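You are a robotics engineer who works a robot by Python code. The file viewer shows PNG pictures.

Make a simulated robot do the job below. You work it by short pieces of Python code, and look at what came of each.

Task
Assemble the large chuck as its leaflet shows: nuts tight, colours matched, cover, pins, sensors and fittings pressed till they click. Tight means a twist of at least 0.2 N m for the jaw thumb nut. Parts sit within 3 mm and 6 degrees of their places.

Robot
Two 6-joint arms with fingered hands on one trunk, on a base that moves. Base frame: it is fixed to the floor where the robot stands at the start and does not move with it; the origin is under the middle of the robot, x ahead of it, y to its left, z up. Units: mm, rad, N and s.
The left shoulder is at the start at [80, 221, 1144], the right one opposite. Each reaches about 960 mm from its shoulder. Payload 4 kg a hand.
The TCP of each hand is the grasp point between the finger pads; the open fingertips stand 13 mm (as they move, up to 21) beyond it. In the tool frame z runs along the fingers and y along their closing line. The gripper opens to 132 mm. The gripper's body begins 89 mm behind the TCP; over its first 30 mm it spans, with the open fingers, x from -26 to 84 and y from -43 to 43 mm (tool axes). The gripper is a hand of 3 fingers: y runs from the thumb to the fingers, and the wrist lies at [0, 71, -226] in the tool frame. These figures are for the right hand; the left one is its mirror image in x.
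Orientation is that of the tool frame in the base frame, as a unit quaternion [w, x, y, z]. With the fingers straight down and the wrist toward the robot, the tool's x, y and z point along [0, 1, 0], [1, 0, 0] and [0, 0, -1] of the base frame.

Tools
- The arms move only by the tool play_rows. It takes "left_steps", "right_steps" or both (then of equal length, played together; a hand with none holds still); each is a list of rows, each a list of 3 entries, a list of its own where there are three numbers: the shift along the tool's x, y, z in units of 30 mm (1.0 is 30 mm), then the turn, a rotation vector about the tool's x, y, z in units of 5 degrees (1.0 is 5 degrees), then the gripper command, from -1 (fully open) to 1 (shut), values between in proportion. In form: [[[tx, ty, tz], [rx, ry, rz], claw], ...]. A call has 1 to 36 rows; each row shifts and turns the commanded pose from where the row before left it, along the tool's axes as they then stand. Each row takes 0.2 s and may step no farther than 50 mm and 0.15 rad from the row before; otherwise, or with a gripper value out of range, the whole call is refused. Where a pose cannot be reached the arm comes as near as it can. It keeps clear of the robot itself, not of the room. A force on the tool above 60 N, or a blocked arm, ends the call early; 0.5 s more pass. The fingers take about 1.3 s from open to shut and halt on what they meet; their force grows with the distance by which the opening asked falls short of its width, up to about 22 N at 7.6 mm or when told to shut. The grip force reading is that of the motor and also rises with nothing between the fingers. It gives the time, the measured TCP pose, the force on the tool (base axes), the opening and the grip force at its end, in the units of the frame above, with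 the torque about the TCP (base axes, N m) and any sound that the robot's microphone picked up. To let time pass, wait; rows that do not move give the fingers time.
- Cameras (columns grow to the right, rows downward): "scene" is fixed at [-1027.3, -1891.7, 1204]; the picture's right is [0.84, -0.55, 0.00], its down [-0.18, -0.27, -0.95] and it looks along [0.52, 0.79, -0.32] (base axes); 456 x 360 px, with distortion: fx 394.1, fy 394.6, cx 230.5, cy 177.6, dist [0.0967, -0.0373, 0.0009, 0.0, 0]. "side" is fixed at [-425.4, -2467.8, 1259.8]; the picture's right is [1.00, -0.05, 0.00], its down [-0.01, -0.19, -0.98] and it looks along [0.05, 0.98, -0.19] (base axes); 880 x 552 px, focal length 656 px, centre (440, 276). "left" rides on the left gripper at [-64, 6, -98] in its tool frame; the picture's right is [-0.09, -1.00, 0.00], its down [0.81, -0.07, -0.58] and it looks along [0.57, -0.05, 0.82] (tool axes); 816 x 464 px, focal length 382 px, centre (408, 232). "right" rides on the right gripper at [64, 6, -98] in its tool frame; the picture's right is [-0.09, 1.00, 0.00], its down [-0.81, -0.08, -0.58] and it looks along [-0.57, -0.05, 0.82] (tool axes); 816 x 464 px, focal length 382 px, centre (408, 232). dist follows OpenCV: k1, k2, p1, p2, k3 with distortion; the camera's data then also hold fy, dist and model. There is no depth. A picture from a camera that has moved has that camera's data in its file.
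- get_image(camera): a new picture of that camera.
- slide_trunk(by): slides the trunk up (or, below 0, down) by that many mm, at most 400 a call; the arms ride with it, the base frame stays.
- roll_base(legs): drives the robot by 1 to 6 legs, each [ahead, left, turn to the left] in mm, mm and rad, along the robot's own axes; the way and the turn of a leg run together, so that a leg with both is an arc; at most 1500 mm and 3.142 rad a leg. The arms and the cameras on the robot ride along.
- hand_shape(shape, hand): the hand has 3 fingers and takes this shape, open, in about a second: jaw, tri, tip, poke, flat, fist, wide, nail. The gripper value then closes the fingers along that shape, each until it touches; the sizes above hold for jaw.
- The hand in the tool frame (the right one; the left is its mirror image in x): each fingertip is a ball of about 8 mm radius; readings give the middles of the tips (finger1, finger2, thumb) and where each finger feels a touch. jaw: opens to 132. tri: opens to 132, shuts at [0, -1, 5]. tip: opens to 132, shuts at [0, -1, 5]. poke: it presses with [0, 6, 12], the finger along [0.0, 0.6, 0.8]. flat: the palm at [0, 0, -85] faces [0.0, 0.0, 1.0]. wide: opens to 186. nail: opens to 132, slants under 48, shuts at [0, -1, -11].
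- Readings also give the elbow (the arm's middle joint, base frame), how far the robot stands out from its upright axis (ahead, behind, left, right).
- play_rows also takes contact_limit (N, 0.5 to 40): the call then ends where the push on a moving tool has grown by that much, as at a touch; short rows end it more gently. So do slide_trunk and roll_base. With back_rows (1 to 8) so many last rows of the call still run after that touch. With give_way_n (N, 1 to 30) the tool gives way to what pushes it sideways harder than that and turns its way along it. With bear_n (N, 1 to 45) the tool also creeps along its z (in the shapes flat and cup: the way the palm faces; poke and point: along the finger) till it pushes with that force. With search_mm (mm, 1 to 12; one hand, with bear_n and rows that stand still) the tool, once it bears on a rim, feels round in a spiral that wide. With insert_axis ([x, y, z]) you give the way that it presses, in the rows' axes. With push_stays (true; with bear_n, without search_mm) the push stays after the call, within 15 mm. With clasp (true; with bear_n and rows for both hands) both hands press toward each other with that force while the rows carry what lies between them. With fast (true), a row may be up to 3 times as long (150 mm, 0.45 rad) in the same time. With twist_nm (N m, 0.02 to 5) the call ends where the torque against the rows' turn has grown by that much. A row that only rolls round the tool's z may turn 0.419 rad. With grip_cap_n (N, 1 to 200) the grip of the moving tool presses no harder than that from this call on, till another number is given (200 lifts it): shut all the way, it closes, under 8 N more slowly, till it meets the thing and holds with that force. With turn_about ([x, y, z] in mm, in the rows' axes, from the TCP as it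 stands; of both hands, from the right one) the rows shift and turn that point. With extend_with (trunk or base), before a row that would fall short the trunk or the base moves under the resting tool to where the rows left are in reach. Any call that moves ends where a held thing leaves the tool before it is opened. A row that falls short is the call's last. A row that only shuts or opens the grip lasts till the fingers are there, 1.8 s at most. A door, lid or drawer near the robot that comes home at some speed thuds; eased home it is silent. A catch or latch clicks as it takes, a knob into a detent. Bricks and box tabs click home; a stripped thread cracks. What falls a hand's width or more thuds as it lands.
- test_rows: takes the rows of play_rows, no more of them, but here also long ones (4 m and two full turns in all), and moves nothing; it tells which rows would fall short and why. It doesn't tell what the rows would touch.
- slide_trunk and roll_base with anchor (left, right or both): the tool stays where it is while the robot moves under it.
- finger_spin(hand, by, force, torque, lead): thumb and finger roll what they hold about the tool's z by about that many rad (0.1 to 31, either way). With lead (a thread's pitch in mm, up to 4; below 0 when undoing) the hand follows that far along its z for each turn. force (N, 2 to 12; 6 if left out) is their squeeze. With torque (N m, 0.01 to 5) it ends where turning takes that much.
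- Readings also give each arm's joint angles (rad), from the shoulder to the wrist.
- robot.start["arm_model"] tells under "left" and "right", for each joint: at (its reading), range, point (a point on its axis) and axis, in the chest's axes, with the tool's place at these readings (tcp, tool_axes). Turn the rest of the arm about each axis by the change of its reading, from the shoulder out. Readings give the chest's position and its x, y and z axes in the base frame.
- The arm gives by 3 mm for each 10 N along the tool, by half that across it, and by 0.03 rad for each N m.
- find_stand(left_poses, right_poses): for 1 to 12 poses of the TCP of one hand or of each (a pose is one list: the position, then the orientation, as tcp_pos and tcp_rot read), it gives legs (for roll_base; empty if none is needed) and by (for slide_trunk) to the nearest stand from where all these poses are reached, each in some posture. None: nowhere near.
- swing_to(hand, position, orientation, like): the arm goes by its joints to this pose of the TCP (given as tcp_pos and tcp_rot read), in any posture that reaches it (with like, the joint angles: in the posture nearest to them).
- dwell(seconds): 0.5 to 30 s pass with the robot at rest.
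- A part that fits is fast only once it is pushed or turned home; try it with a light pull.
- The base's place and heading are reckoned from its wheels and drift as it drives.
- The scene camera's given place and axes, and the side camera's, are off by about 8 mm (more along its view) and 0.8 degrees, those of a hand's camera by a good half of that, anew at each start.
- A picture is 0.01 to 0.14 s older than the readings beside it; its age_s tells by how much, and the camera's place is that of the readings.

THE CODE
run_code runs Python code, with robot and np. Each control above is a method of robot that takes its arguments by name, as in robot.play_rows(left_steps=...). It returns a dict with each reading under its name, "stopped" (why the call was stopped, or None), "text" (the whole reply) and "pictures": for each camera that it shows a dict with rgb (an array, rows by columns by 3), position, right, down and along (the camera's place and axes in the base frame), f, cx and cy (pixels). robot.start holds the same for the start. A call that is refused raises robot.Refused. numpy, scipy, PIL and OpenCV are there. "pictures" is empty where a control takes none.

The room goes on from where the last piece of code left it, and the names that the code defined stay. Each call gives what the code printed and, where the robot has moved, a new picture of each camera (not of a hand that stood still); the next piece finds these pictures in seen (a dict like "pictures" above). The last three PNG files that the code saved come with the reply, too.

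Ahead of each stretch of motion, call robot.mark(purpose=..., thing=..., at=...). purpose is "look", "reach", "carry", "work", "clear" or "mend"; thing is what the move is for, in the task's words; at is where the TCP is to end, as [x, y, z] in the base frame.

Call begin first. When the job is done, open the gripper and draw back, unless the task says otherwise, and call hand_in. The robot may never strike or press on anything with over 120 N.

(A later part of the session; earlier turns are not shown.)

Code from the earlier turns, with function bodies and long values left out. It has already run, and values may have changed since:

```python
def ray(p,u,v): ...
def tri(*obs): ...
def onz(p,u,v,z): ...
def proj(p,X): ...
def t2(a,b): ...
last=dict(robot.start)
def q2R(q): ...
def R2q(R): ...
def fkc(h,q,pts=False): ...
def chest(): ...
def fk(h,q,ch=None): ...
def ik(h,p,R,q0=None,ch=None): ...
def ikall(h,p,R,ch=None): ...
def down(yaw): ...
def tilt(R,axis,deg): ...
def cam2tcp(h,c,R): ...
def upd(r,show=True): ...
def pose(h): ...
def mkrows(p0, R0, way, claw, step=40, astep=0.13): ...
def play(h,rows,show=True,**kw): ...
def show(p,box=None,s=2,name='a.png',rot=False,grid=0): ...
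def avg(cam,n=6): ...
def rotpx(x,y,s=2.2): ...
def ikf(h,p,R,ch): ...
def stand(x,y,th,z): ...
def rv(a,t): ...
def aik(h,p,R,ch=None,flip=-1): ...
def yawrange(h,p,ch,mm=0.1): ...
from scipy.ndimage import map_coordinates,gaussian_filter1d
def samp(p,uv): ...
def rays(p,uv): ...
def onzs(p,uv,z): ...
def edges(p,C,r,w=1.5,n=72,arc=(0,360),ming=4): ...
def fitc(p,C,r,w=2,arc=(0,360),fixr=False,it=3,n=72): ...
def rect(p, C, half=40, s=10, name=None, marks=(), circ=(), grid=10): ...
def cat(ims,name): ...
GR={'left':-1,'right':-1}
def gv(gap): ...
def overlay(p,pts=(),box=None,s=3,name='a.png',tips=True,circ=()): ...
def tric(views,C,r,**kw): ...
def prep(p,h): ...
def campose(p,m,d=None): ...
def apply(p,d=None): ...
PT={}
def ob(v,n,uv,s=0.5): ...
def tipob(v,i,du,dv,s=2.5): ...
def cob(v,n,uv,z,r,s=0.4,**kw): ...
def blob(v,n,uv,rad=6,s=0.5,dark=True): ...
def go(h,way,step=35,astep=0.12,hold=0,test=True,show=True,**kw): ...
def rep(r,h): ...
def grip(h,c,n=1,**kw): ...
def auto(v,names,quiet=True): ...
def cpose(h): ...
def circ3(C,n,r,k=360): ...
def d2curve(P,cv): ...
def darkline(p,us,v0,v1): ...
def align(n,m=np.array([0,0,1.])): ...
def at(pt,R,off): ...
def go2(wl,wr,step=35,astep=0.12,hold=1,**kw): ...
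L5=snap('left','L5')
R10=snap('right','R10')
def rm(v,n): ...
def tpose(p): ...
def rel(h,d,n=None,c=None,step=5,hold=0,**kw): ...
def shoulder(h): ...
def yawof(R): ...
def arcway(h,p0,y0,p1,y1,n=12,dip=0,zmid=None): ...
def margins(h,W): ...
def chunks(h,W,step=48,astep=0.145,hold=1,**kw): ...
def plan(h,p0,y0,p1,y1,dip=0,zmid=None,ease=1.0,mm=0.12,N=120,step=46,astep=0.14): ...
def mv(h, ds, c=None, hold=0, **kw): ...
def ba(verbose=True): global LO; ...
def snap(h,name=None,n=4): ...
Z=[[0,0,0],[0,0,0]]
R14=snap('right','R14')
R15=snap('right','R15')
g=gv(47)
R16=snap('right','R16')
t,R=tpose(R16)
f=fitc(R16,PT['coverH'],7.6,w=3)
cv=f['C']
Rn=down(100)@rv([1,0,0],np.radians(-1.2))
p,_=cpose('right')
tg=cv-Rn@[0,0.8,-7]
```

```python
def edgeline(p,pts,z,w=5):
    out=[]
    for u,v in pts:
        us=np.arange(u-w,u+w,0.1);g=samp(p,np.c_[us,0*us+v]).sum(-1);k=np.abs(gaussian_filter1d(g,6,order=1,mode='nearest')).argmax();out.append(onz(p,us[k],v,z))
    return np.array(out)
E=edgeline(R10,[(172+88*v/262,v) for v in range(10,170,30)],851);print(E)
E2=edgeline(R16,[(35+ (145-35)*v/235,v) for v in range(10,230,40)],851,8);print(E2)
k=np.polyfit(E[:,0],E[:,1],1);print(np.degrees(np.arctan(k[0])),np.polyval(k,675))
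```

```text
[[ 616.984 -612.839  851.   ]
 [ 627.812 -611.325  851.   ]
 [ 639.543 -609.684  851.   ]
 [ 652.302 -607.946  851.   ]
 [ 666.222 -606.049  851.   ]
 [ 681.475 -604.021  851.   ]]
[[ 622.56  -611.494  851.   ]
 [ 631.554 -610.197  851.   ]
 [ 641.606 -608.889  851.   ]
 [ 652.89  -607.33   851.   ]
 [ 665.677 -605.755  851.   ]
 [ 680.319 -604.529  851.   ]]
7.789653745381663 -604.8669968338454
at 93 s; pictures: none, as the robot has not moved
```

```python
u=np.array([np.sin(np.radians(7.8)),-np.cos(np.radians(7.8)),0])
dist=(np.array([675,-604.9,0])-cv*[1,1,0])@u;print(dist)
p,R=cpose('right');D=dist-15+5.3
robot.mark(purpose='mend',thing='cover, to the bench edge for a deeper pinch',at=(p+u*(D-5)).tolist())
r=mv('right',[([0,0,3.3],3.3),(u*6,3),(u*(D-12),10),(u*6,3)],hold=1)
R17=snap('right','R17');t,R=tpose(R17)
f=fitc(R17,t+R@[0,6.8,-7],7.6,w=3);print(f['C'],f['n'],f['r']);f=fitc(R17,[f['C'][0],f['C'][1],857.1],7.6,w=2);cv2_=f['C'];print(cv2_,R.T@(cv2_-t),(np.array([675,-604.9,0])-cv2_*[1,1,0])@u)
```

```text
95.32249654393334
t=96.0 right [ 678.6 -594.3  847. ] yaw 100.2 z [-0.003  0.017] F [-0.1, 0.7, 1.7] T [0.01, 0.01, 0.03] gap 48.0 gf 0.0 stopped: None
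   | right_touch: [[10.4, 28.5, -3.1], [-12.5, 27.5, -3.0], -]
[ 677.758 -587.136  854.167] 71 7.776890608078118
[ 675.842 -587.835  857.1  ] [ 1.558  6.996 -9.929] 16.792463058403296
at 96 s; pictures: scene, right, side
```

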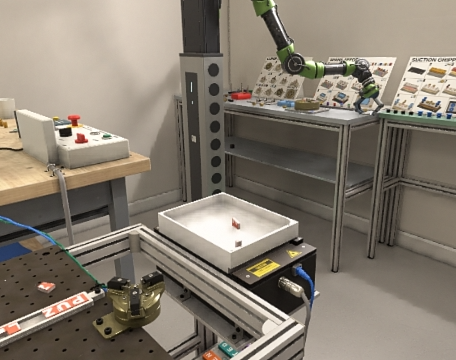

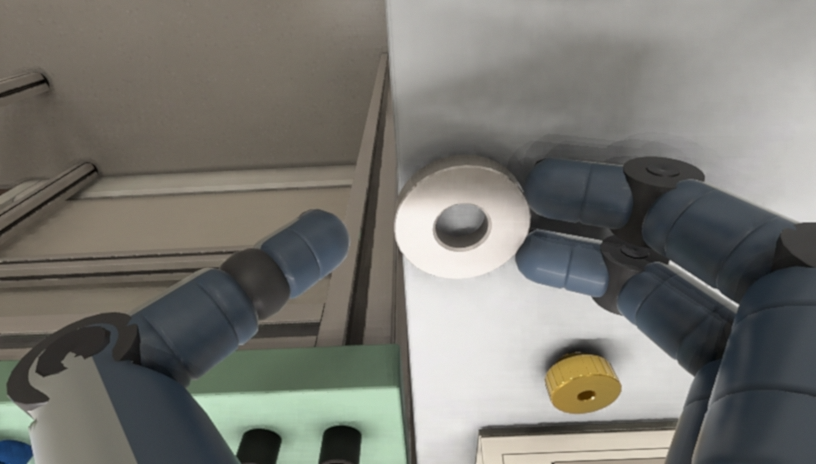

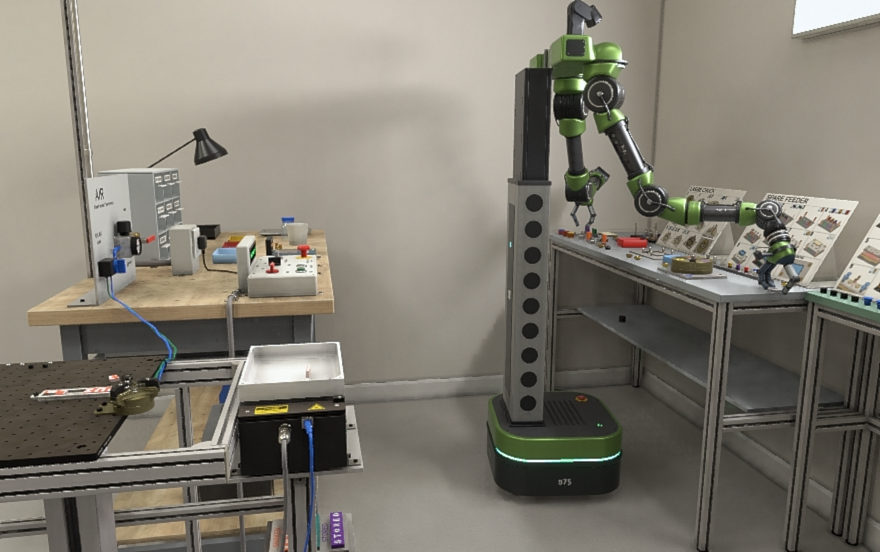

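```python
g=GR['right']
r=play('right',[[[0.6/30,2.6/30,0],[-1.6/5,0,0],g]]*2+[Z+[g]],turn_about=[0,29,-3])
r=play('right',[Z+[1]]*2,grip_cap_n=8);GR['right']=1;print(last['right_fingertips'])
R18=snap('right','R18');show(R18,(270,110,620,330),4,'a.png')
```

```text
t=97.1 right [ 675.5 -589.2  846.1] yaw 100.0 z [-0.01   0.077] F [0.6, -0.7, 1.6] T [0.07, -0.01, 0.02] gap 47.1 gf 0.0 stopped: None
   | right_touch: [[13.0, 26.7, -2.6], [-9.5, 26.9, -2.1], -]
t=98.7 right [ 675.3 -589.1  846.2] yaw 100.1 z [-0.01   0.076] F [-0.2, -1.0, 2.1] T [0.01, 0.01, 0.04] gap 30.8 gf 7.9 stopped: None
   | right_touch: [[8.4, 17.7, -8.6], [-8.6, 19.1, -8.2], [-0.2, -17.1, -11.7]]
[[11.7, 23.4, -11.1], [-12.3, 25.0, -10.7], [-0.3, -22.4, -12.4]]
at 99 s; pictures: scene, right, side, a.png
```

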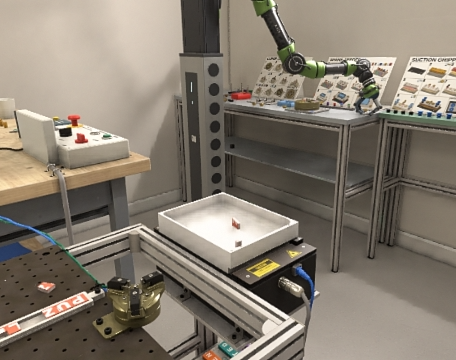

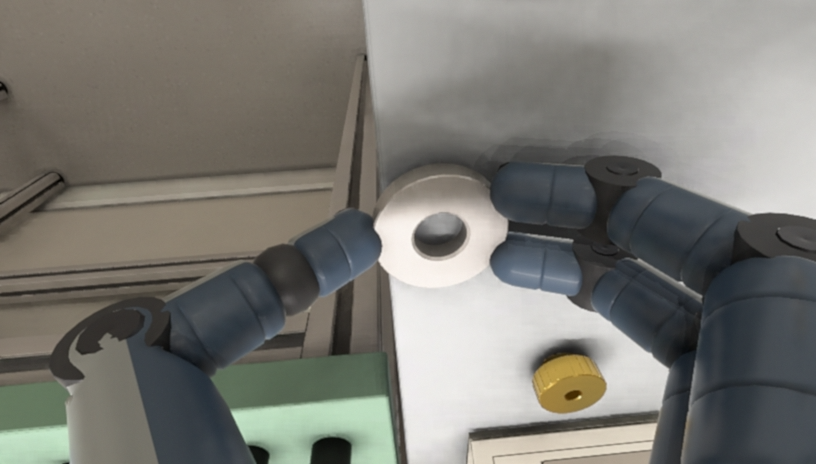

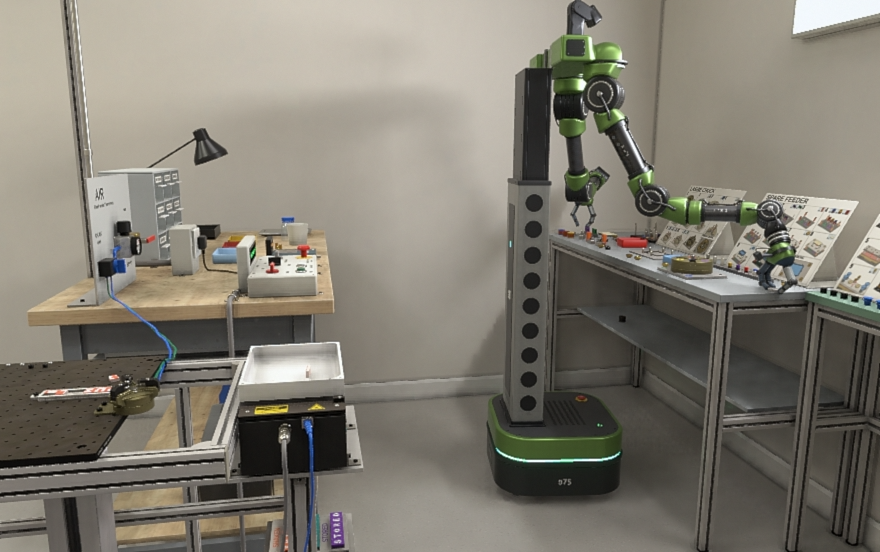

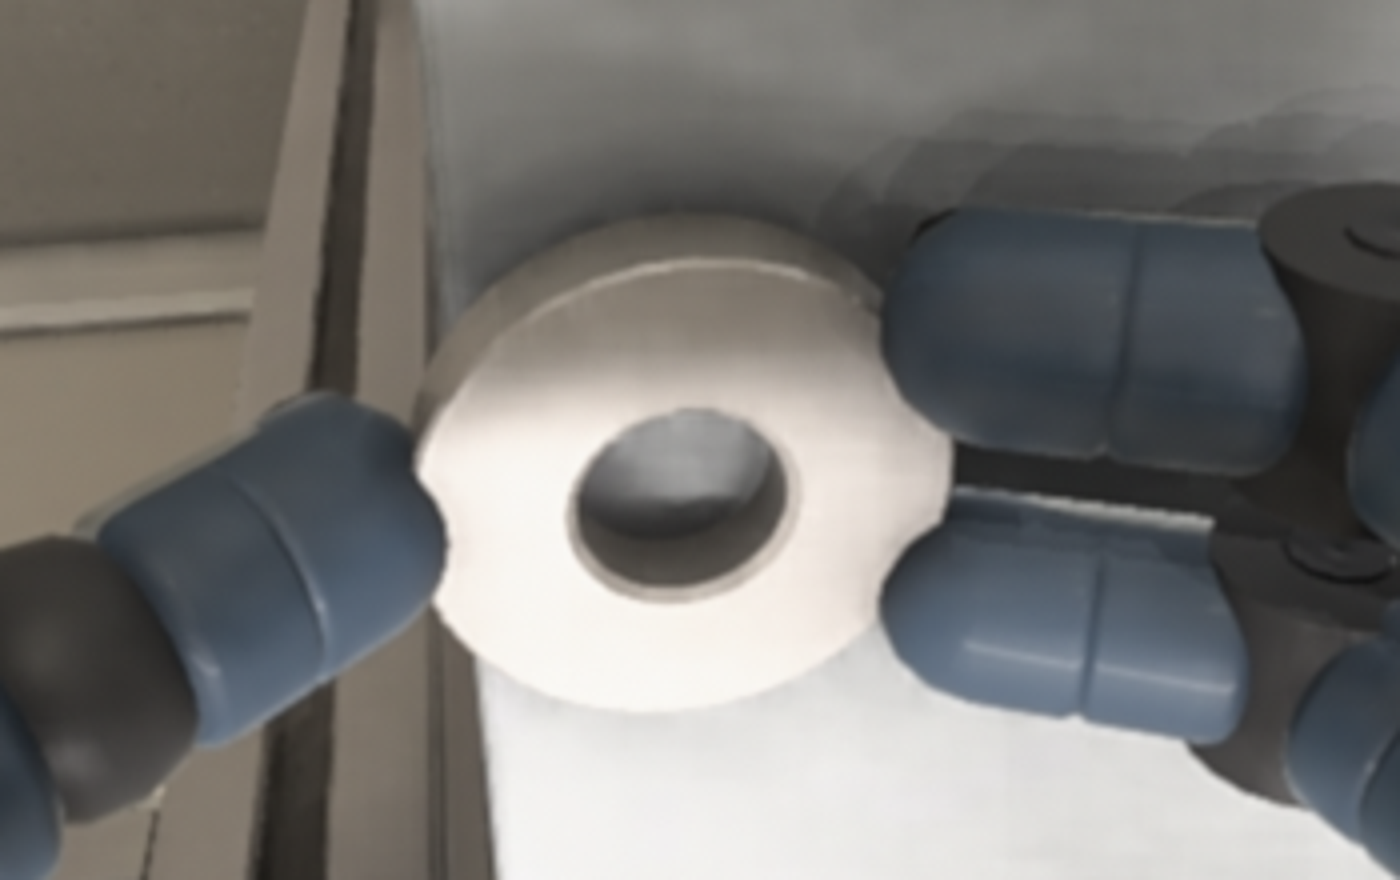

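```python
robot.mark(purpose='carry',thing='cover',at=[542,-301,902])
r=mv('right',[([0,0,8],3),(-u*12+[0,0,6],7)],hold=1);print(last['right_fingertips'])
R19=snap('right','R19');show(R19,(270,110,620,330),4,'a.png')
```

```text
t=100.2 right [ 673.  -578.4  858.5] yaw 100.0 z [-0.01   0.073] F [0.1, 0.1, -0.1] T [-0.01, 0.03, 0.0] gap 30.3 gf 7.6 stopped: None
   | right_touch: [[7.8, 18.1, -10.1], [-8.0, 19.0, -9.6], [0.5, -15.4, -12.3]]
[[11.7, 23.4, -11.1], [-12.3, 25.0, -10.7], [-0.3, -22.4, -12.4]]
at 100 s; pictures: scene, right, side, a.png
```

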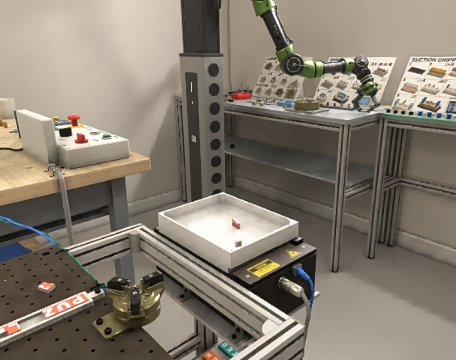

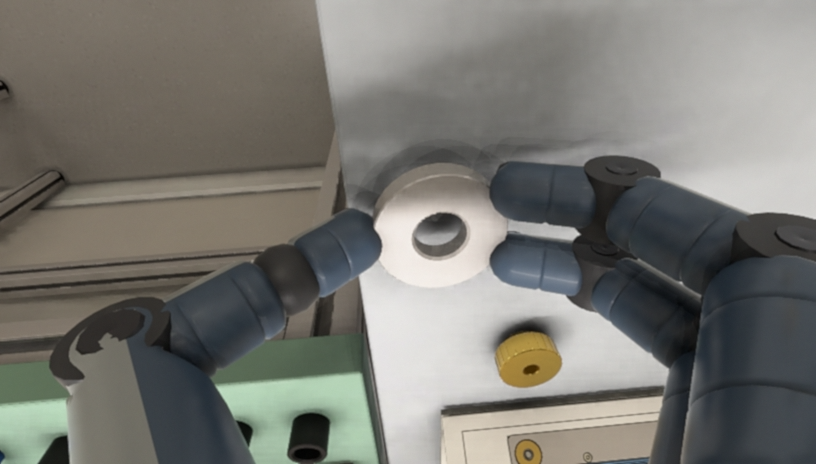

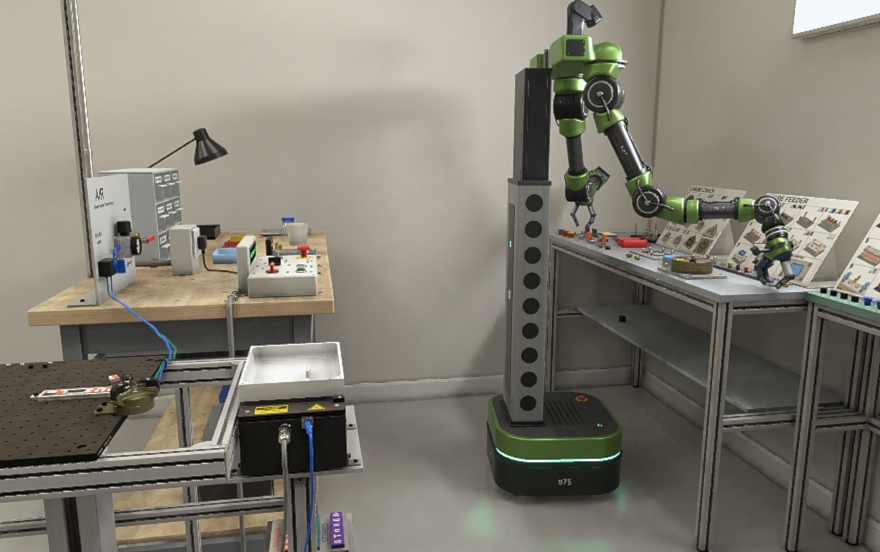

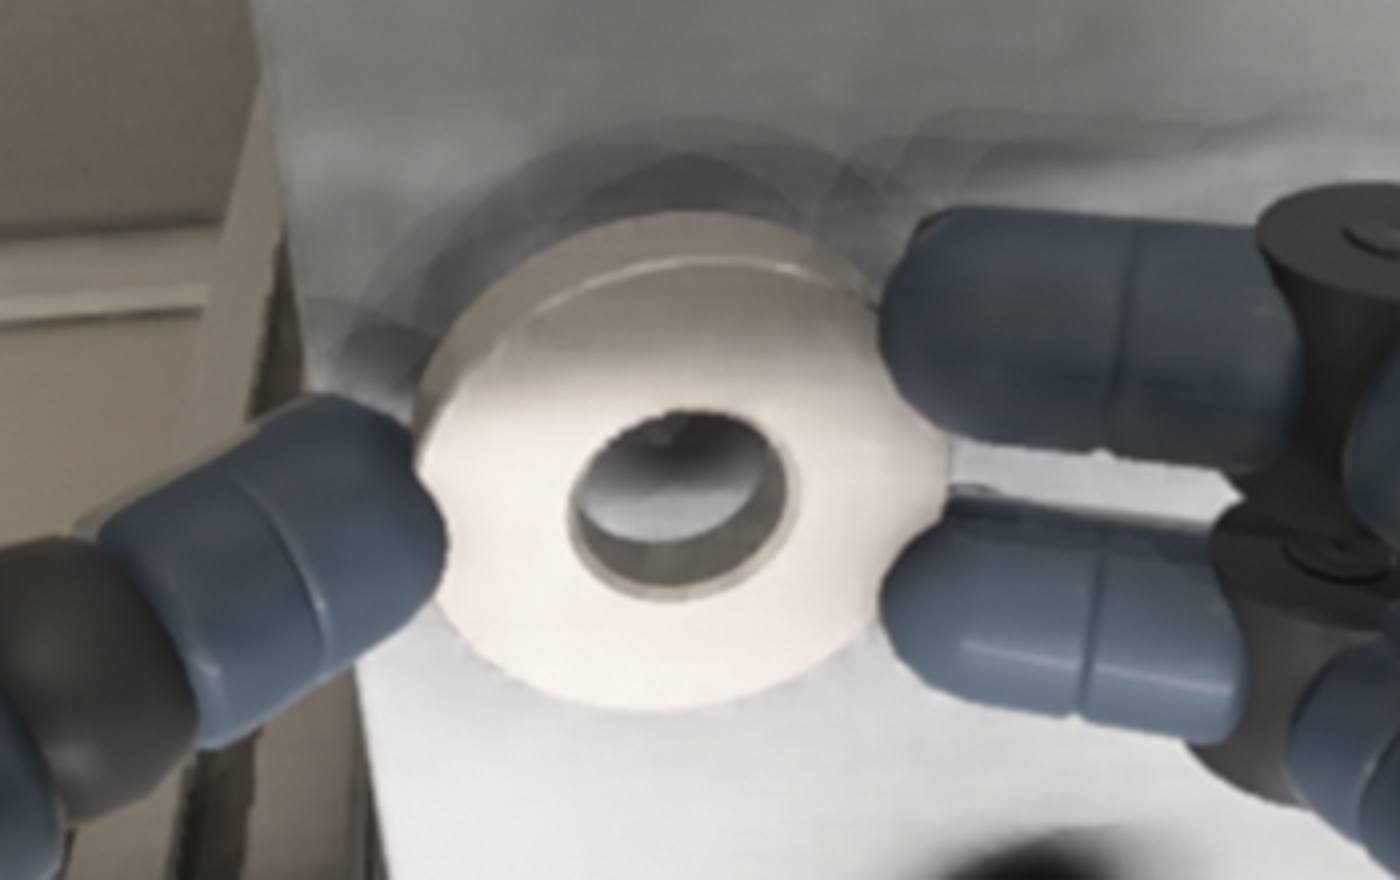

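```python
auto('R18',['nutAH']);ba(0)
def cR(p): return np.c_[p['right'],p['down'],p['along']]
f=fitc(R18,onz(R18,440,236,857),7.7,w=1.5);t,R=tpose(R18);off=R.T@(f['C']-t);nrm=R.T@[0,0,1];print(off,nrm,f['r'],f['n'])
p,R=cpose('right');Rn=down(110);Rn=align(Rn@nrm)@Rn
CB=(PT['red']+PT['purple']+PT['yellow'])/3
tg=at([CB[0],CB[1],931],Rn,off)
Rm=rv([0,0,1],np.radians(3))@R
r=go('right',[(p+[-10,25,35],R,None,22),(p+[-45,110,68],Rm,None,30),(tg+[12,-25,3],Rn,None,30),(tg,Rn,None,15)],hold=2);print(last['right_fingertips'])
R20=snap('right','R20');auto('R20',['yellow','green','purple','red','rscrew','gfit']);ba(0)
CB=(PT['red']+PT['purple']+PT['yellow'])/3;t,R=tpose(R20);c=t+R@off;f=fitc(R20,c,7.7,w=1.5);print(c,f['C'],f['n'],CB,R@nrm)
overlay(R20,[[CB[0],CB[1],916.5]],box=(330,110,560,310),s=5,circ=[(CB,17),([CB[0],CB[1],916.5],6),(c,7.7)],tips=False)
```

```text
R18 nutAH 572.1 394.6
   d [0.5 0.2]

[ -0.5     0.912 -10.833] [-0.004  0.077 -0.997] 7.580046140283879 72
t=103.7 right [ 542.4 -300.   922.2] yaw 110.1 z [-0.03   0.072] F [-0.1, -1.3, 0.0] T [0.06, -0.03, 0.0] gap 29.7 gf 8.1 stopped: None
   | right_touch: [[7.9, 17.0, -7.5], [-7.8, 17.8, -8.0], [-0.1, -16.9, -10.8]]
[[11.8, 21.7, -11.1], [-12.1, 22.2, -11.2], [0.3, -24.4, -12.8]]
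yellow [2.3 0.4] 12.01 53; green [2.3 0.1] 11.82 47; purple [1.9 0.2] 11.85 36; red [3.8 3.9] 11.76 33; R20 rscrew 78.5 372.2
   d [-0.2  4.1]
R20 gfit 118.1 399.4
   d [11.8  2.2]

[ 543.001 -300.372  932.239] [ 542.966 -301.253  932.239] 61 [ 541.922 -301.127  902.247] [0.008 0.002 1.   ]
at 104 s; pictures: scene, right, side, a.png
```

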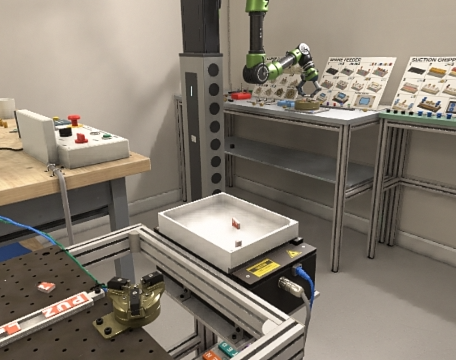

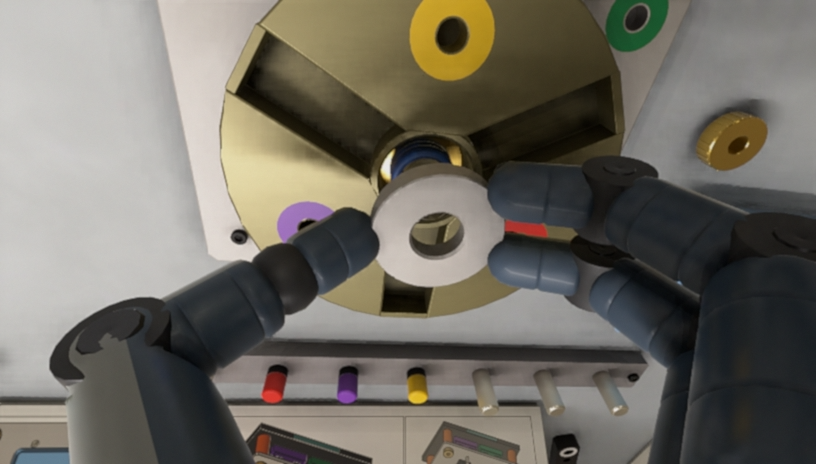

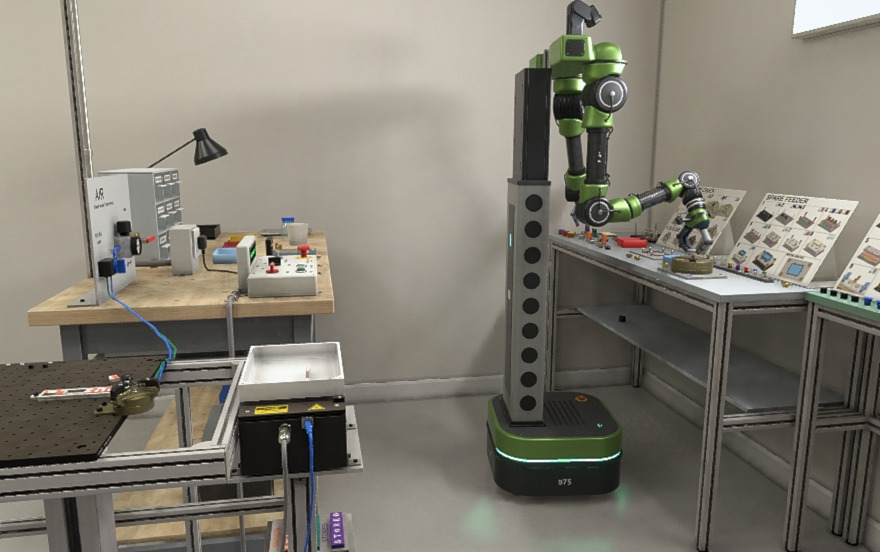

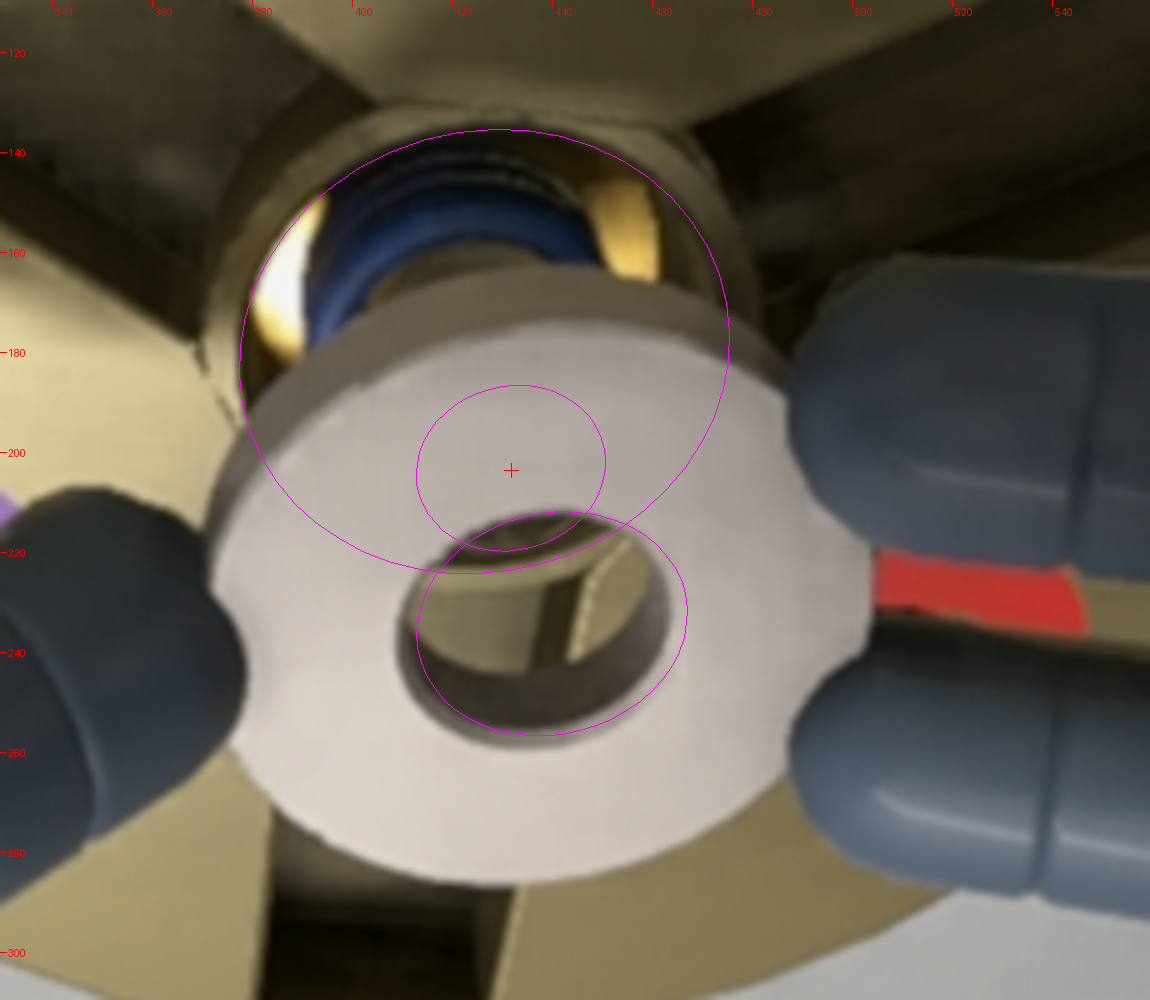

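```python
for n in ('gfit','rscrew','red'): rm('R20',n)
blob('R20','screwR',(238,236),10);ba(0)
CB=(PT['red']+PT['purple']+PT['yellow'])/3;t,R=tpose(R20);c=t+R@off;f=fitc(R20,c,19,w=2);print(f['C'],f['n'],f['r']);d=CB-f['C'];print(d)
r=mv('right',[([d[0],d[1],-6],3),([0,0,-22],2.5)],contact_limit=4)
R21=snap('right','R21');show(R21,(330,110,560,310),5,'a.png')
```

```text
R20 screwR 239.6 235.8
[ 543.406 -300.996  933.063] 57 19.012892302106557
[ -1.41   -0.054 -30.988]
t=106.5 right [ 541.  -299.5  902.7] yaw 110.1 z [-0.031  0.07 ] F [-1.1, -0.1, 1.2] T [-0.04, -0.04, 0.0] gap 30.3 gf 8.3 stopped: stopped in row 11 (right hand): the force on the tool changed by as much as was asked; the commanded pose now lies on the row's line, as far along as the tool got
   | right_touch: [[8.1, 16.7, -7.9], [-7.6, 18.4, -8.5], [0.3, -17.3, -10.7]]
at 106 s; pictures: scene, right, side, a.png
```

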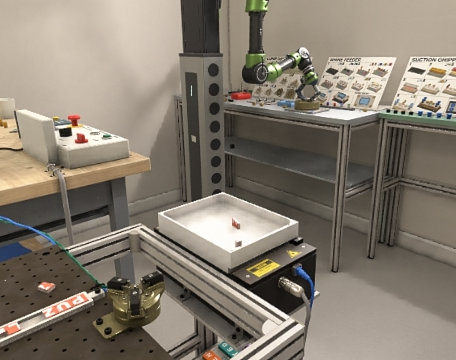

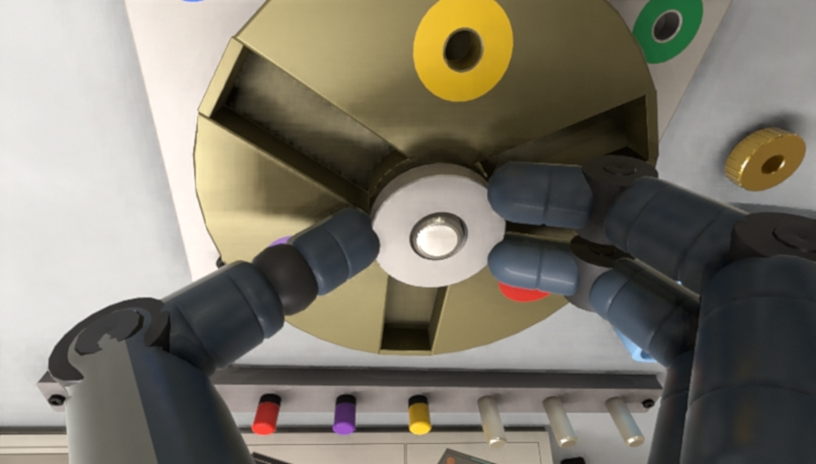

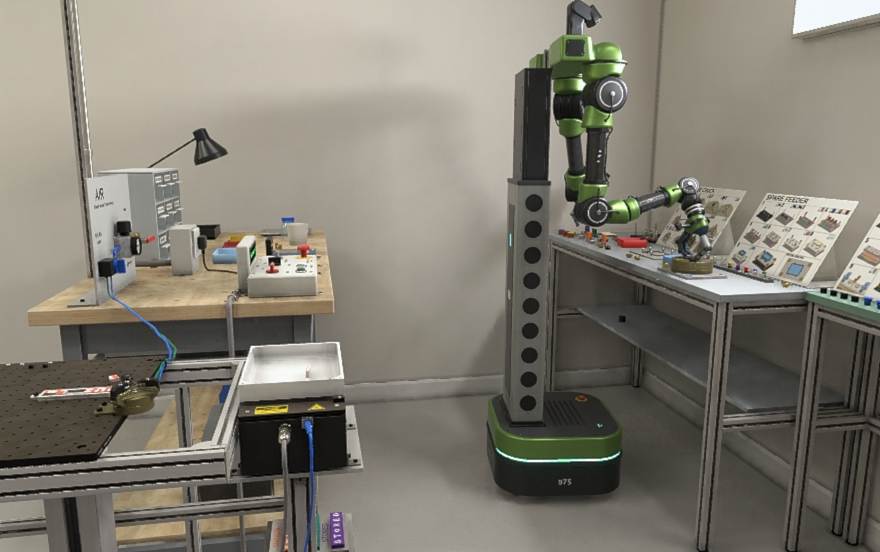

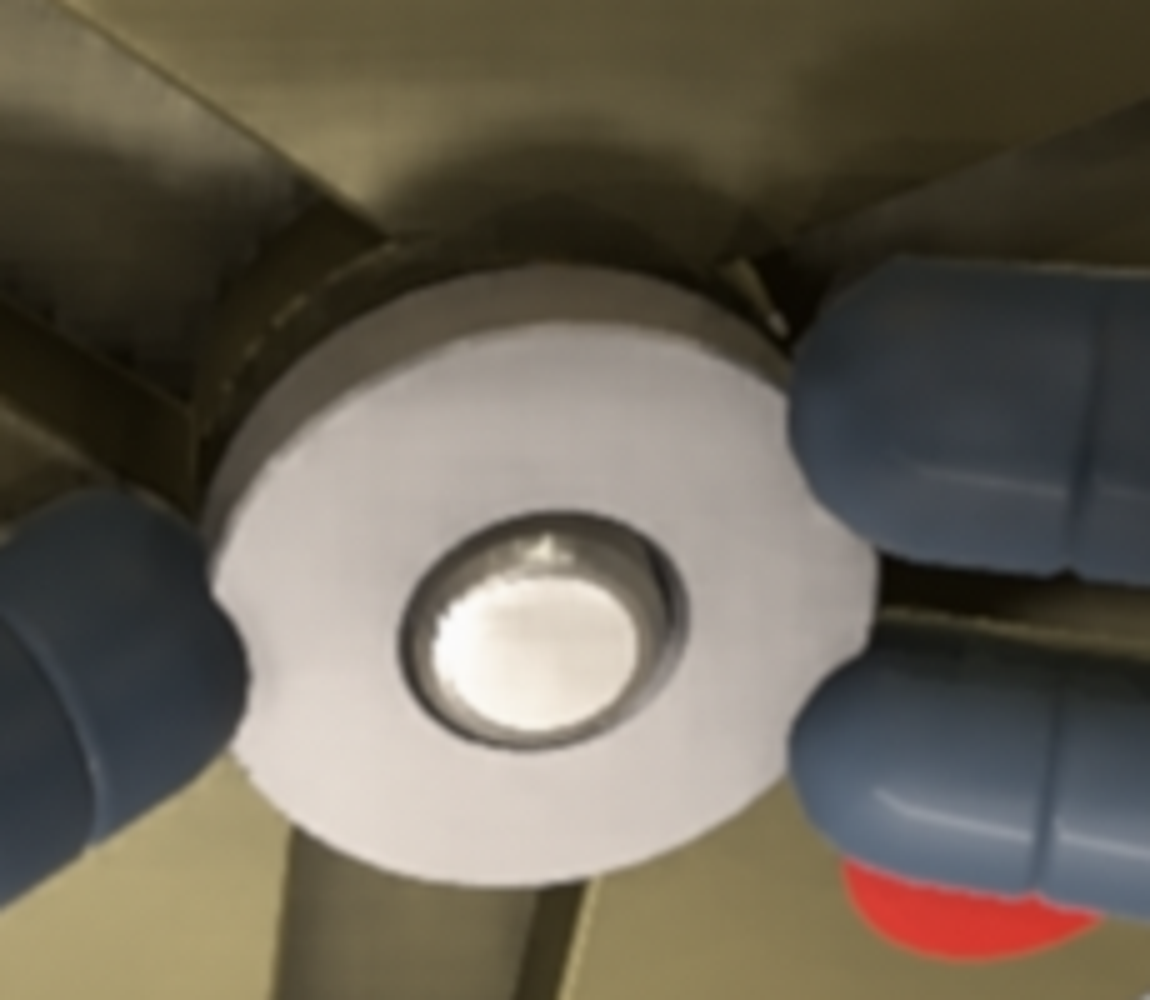

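```python
g=gv(42);r=play('right',[Z+[g]]*2);GR['right']=g
R22=snap('right','R22');auto('R22',['yellow','green']);blob('R22','rscrew',(56,401),7);ba(0);t,_=tpose(R22)
for z in (908,909,910,911):
    f=fitc(R22,[CB[0],CB[1],z],19,w=2);print(z,f['C']-CB,f['r'],f['n'])
p,R=cpose('right');Rn=down(110)@rv([1,0,0],np.radians(1.5));tg=at([CB[0],CB[1],914],Rn,[0,1.8,-2.5])+(p-t)
robot.mark(purpose='work',thing='cover',at=[float(tg[0]),float(tg[1]),906])
r=go('right',[(p+[0,0,7],None,None,7),(tg+[0,0,6],Rn,None,6),(tg+[0,0,6],Rn,gv(13))],hold=2);print(last['right_fingertips'])
R23=snap('right','R23');overlay(R23,[[CB[0],CB[1],916.5]],box=(330,110,560,310),s=5,circ=[([CB[0],CB[1],908.3],19),([CB[0],CB[1],916.5],6)])
```

```text
t=107.7 right [ 541.2 -299.5  903.4] yaw 110.1 z [-0.03   0.071] F [0.2, 0.5, 1.4] T [-0.05, 0.0, 0.0] gap 41.9 gf 0.0 stopped: None
   | right_touch: [-, -, [-2.1, -29.4, -1.8]]
yellow [0.2 1.5] 12.09 61; green [1.5 0.7] 11.87 42; 
R22 rscrew 49.7 392.1
908 [1.622 1.576 5.925] 19.612344992181146 72
909 [1.006 1.249 6.925] 19.403622131820256 72
910 [0.392 0.922 7.925] 19.19217276111913 72
911 [-0.219  0.595  8.925] 18.98126592438693 72
t=110.4 right [ 543.  -303.8  917.1] yaw 110.1 z [ 0.013 -0.022] F [0.2, -1.3, 0.2] T [0.02, 0.02, 0.0] gap 13.1 gf 0.0 stopped: None
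[[12.1, 13.8, -11.1], [-12.5, 13.4, -11.2], [-0.3, -14.9, -12.6]]
at 110 s; pictures: scene, right, side, a.png
```

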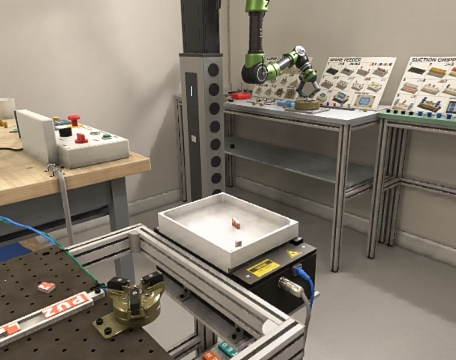

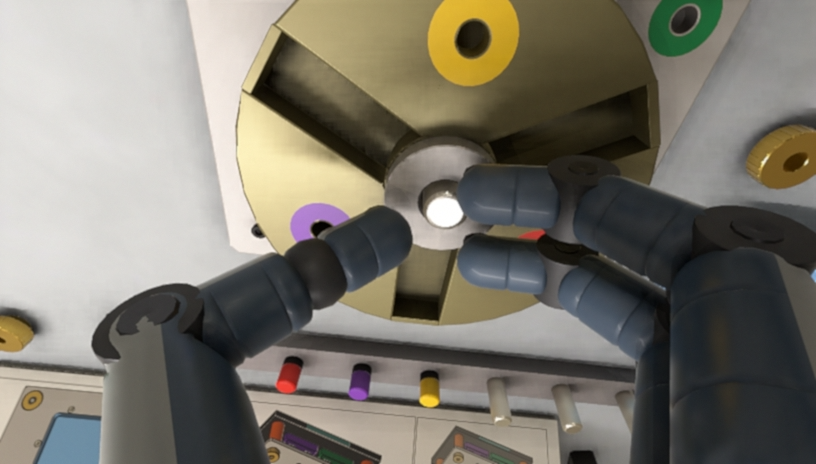

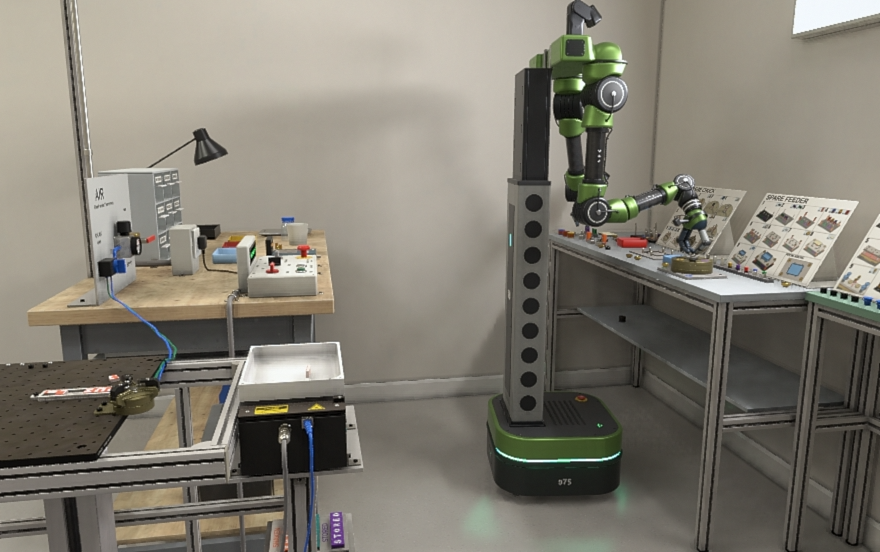

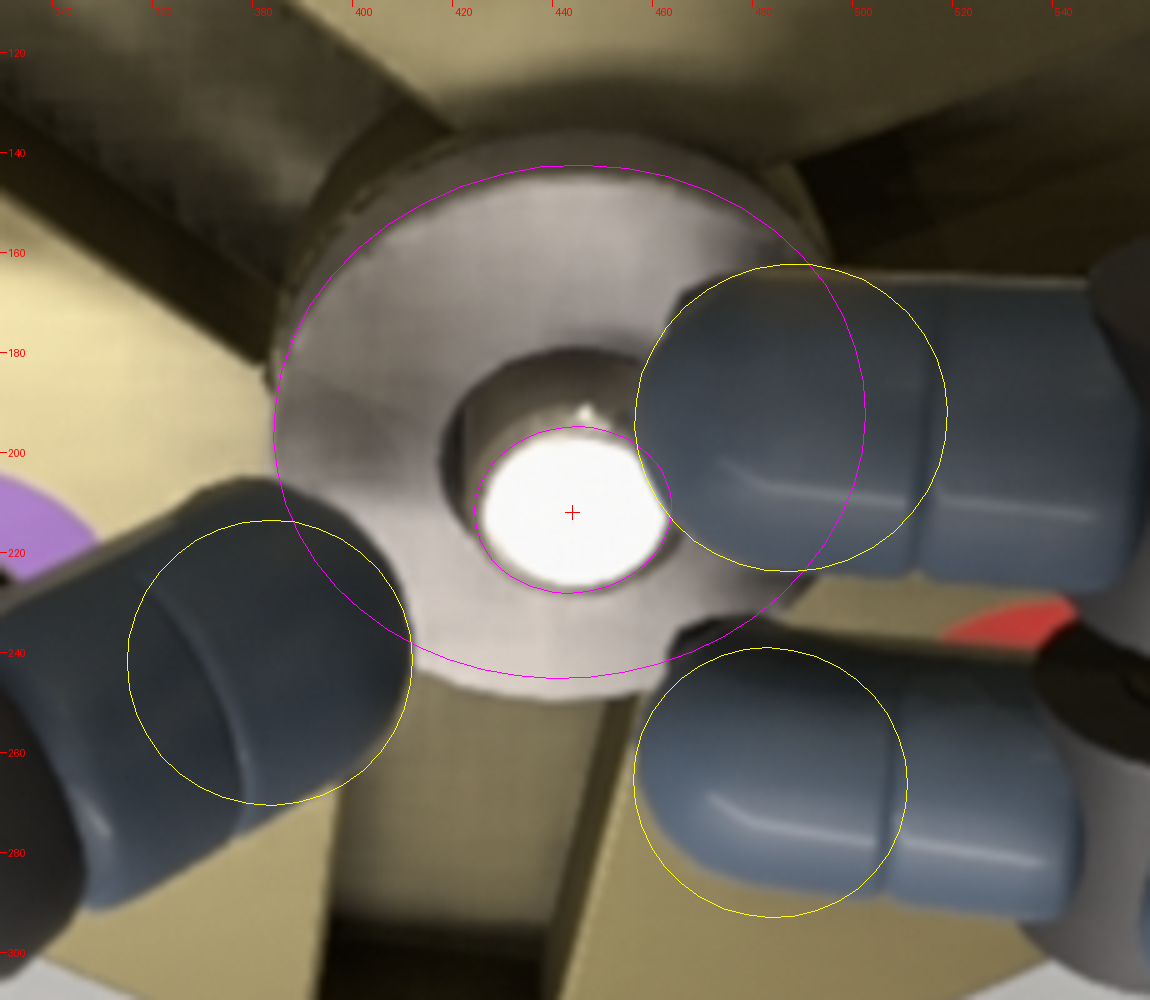

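```python
rm('R22','rscrew')
g=GR['right']
r=play('right',[[[0,0,2.5/30],[0,0,0],g]]*7,contact_limit=20);print(last['right_fingertips'])
```

```text
t=112.2 right [ 543.2 -304.9  907. ] yaw 110.0 z [ 0.017 -0.024] F [-2.1, -0.6, 17.0] T [-0.03, -0.02, 0.0] gap 14.4 gf 0.1 stopped: None
   | right_touch: [[11.7, 14.0, -4.4], [-11.1, 15.3, -4.4], [2.6, -13.0, -3.4]]
   | heard: snap
[[12.1, 13.8, -11.1], [-11.9, 15.1, -11.4], [0.1, -15.0, -13.2]]
at 112 s; pictures: scene, right, side
```

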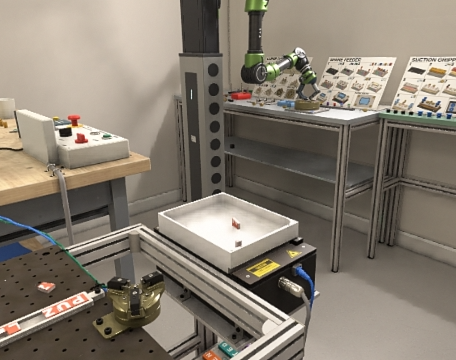

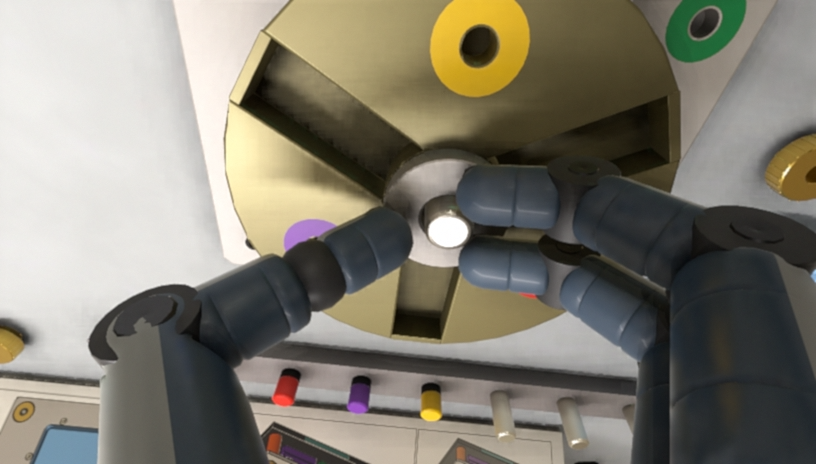

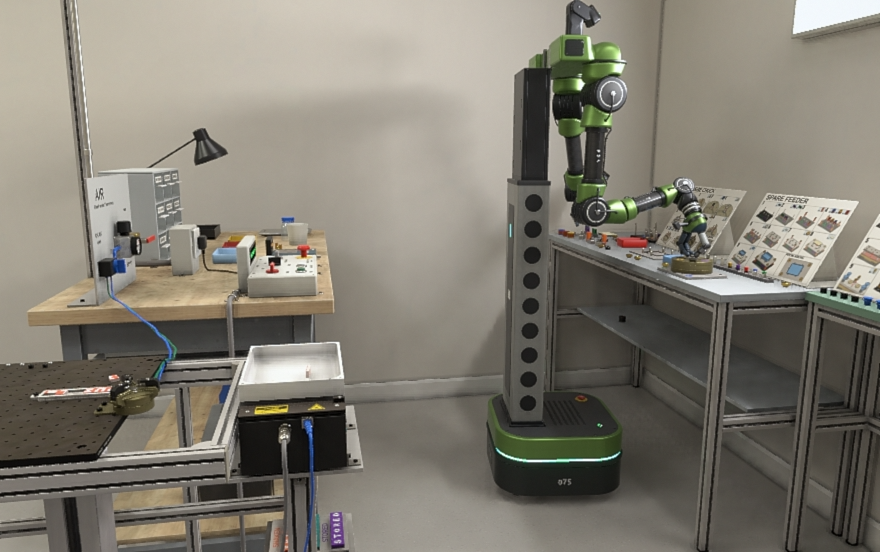

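```python
R24=snap('right','R24');auto('R24',['yellow','green']);auto('R23',['yellow','green']);ba(0)
for p in (R23,R24):
  for z in (908,909,910,911):
    f=fitc(p,[CB[0],CB[1],z],19,w=1.5,arc=(170,280),fixr=True,n=60);print(z,f['C']-CB,f['r'],f['n'])
cat([overlay(p,[[CB[0],CB[1],916.5]],box=(370,120,510,280),s=6,circ=[([CB[0],CB[1],908.3],19),([CB[0],CB[1],902.3],19),([CB[0],CB[1],916.5],6)],tips=False,name=None) for p in (R23,R24)],'a.png')
```

```text
yellow [-2.8  0.2] 12.03 57; green [-1.6  0.4] 11.79 49; 
yellow [-0.7 -0.4] 12.04 55; green [-0.1 -0.4] 11.79 47; 
908 [0.921 0.145 5.925] 19 56
909 [0.512 0.066 6.925] 19 56
910 [ 0.124 -0.037  7.925] 19 57
911 [-0.298 -0.116  8.925] 19 57
908 [0.488 0.114 5.925] 19 49
909 [ 0.111 -0.16   6.925] 19 48
910 [-0.353 -0.229  7.925] 19 49
911 [-0.813 -0.316  8.925] 19 48
at 112 s; pictures: a.png
```

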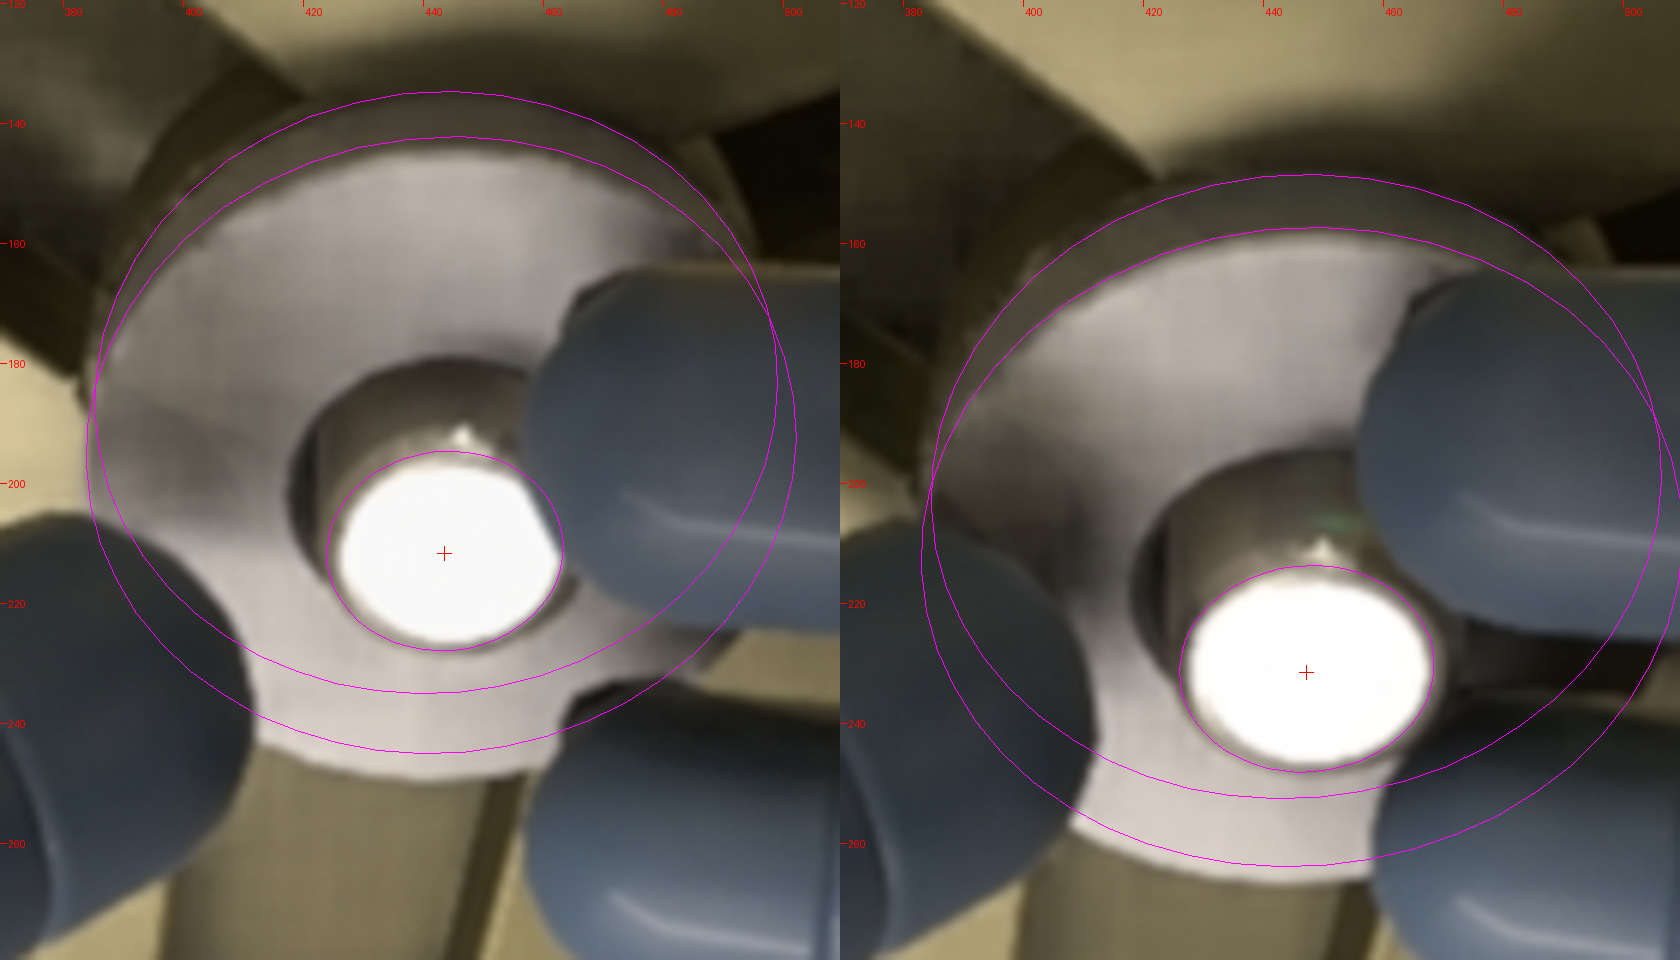

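```python
p,R=cpose('right')
robot.mark(purpose='clear',thing='cover',at=[650,-510,950])
r=go('right',[(p+[0,0,30],None,gv(13),15),(np.array([650,-510,955]),down(100),gv(50))],hold=1)
L13=snap('left','L13');auto('L13',['sn1','sn2','sn3','tj2pin'] if False else ['sn1','sn2','sn3']);ba(0)
cat([rect(p,[406,620,866],35,12) for p in (L5,L13)],'a.png')
cat([overlay(L5,box=(385,60,465,155),s=9,tips=False,name=None),overlay(L13,box=(380,70,465,205),s=7,tips=False,name=None)],'b.png')
```

```text
t=114.7 right [ 649.4 -510.4  947.4] yaw 99.9 z [-0.006 -0.001] F [-0.1, -0.6, 0.4] T [-0.01, -0.02, 0.0] gap 49.9 gf 0.1 stopped: None
sn1 [-0.3 -0.4] 12.85 70; sn2 [-0.  -0.6] 12.91 68; sn3 [-0.2 -0.8] 12.91 60;
at 115 s; pictures: scene, right, side, a.png, b.png
```

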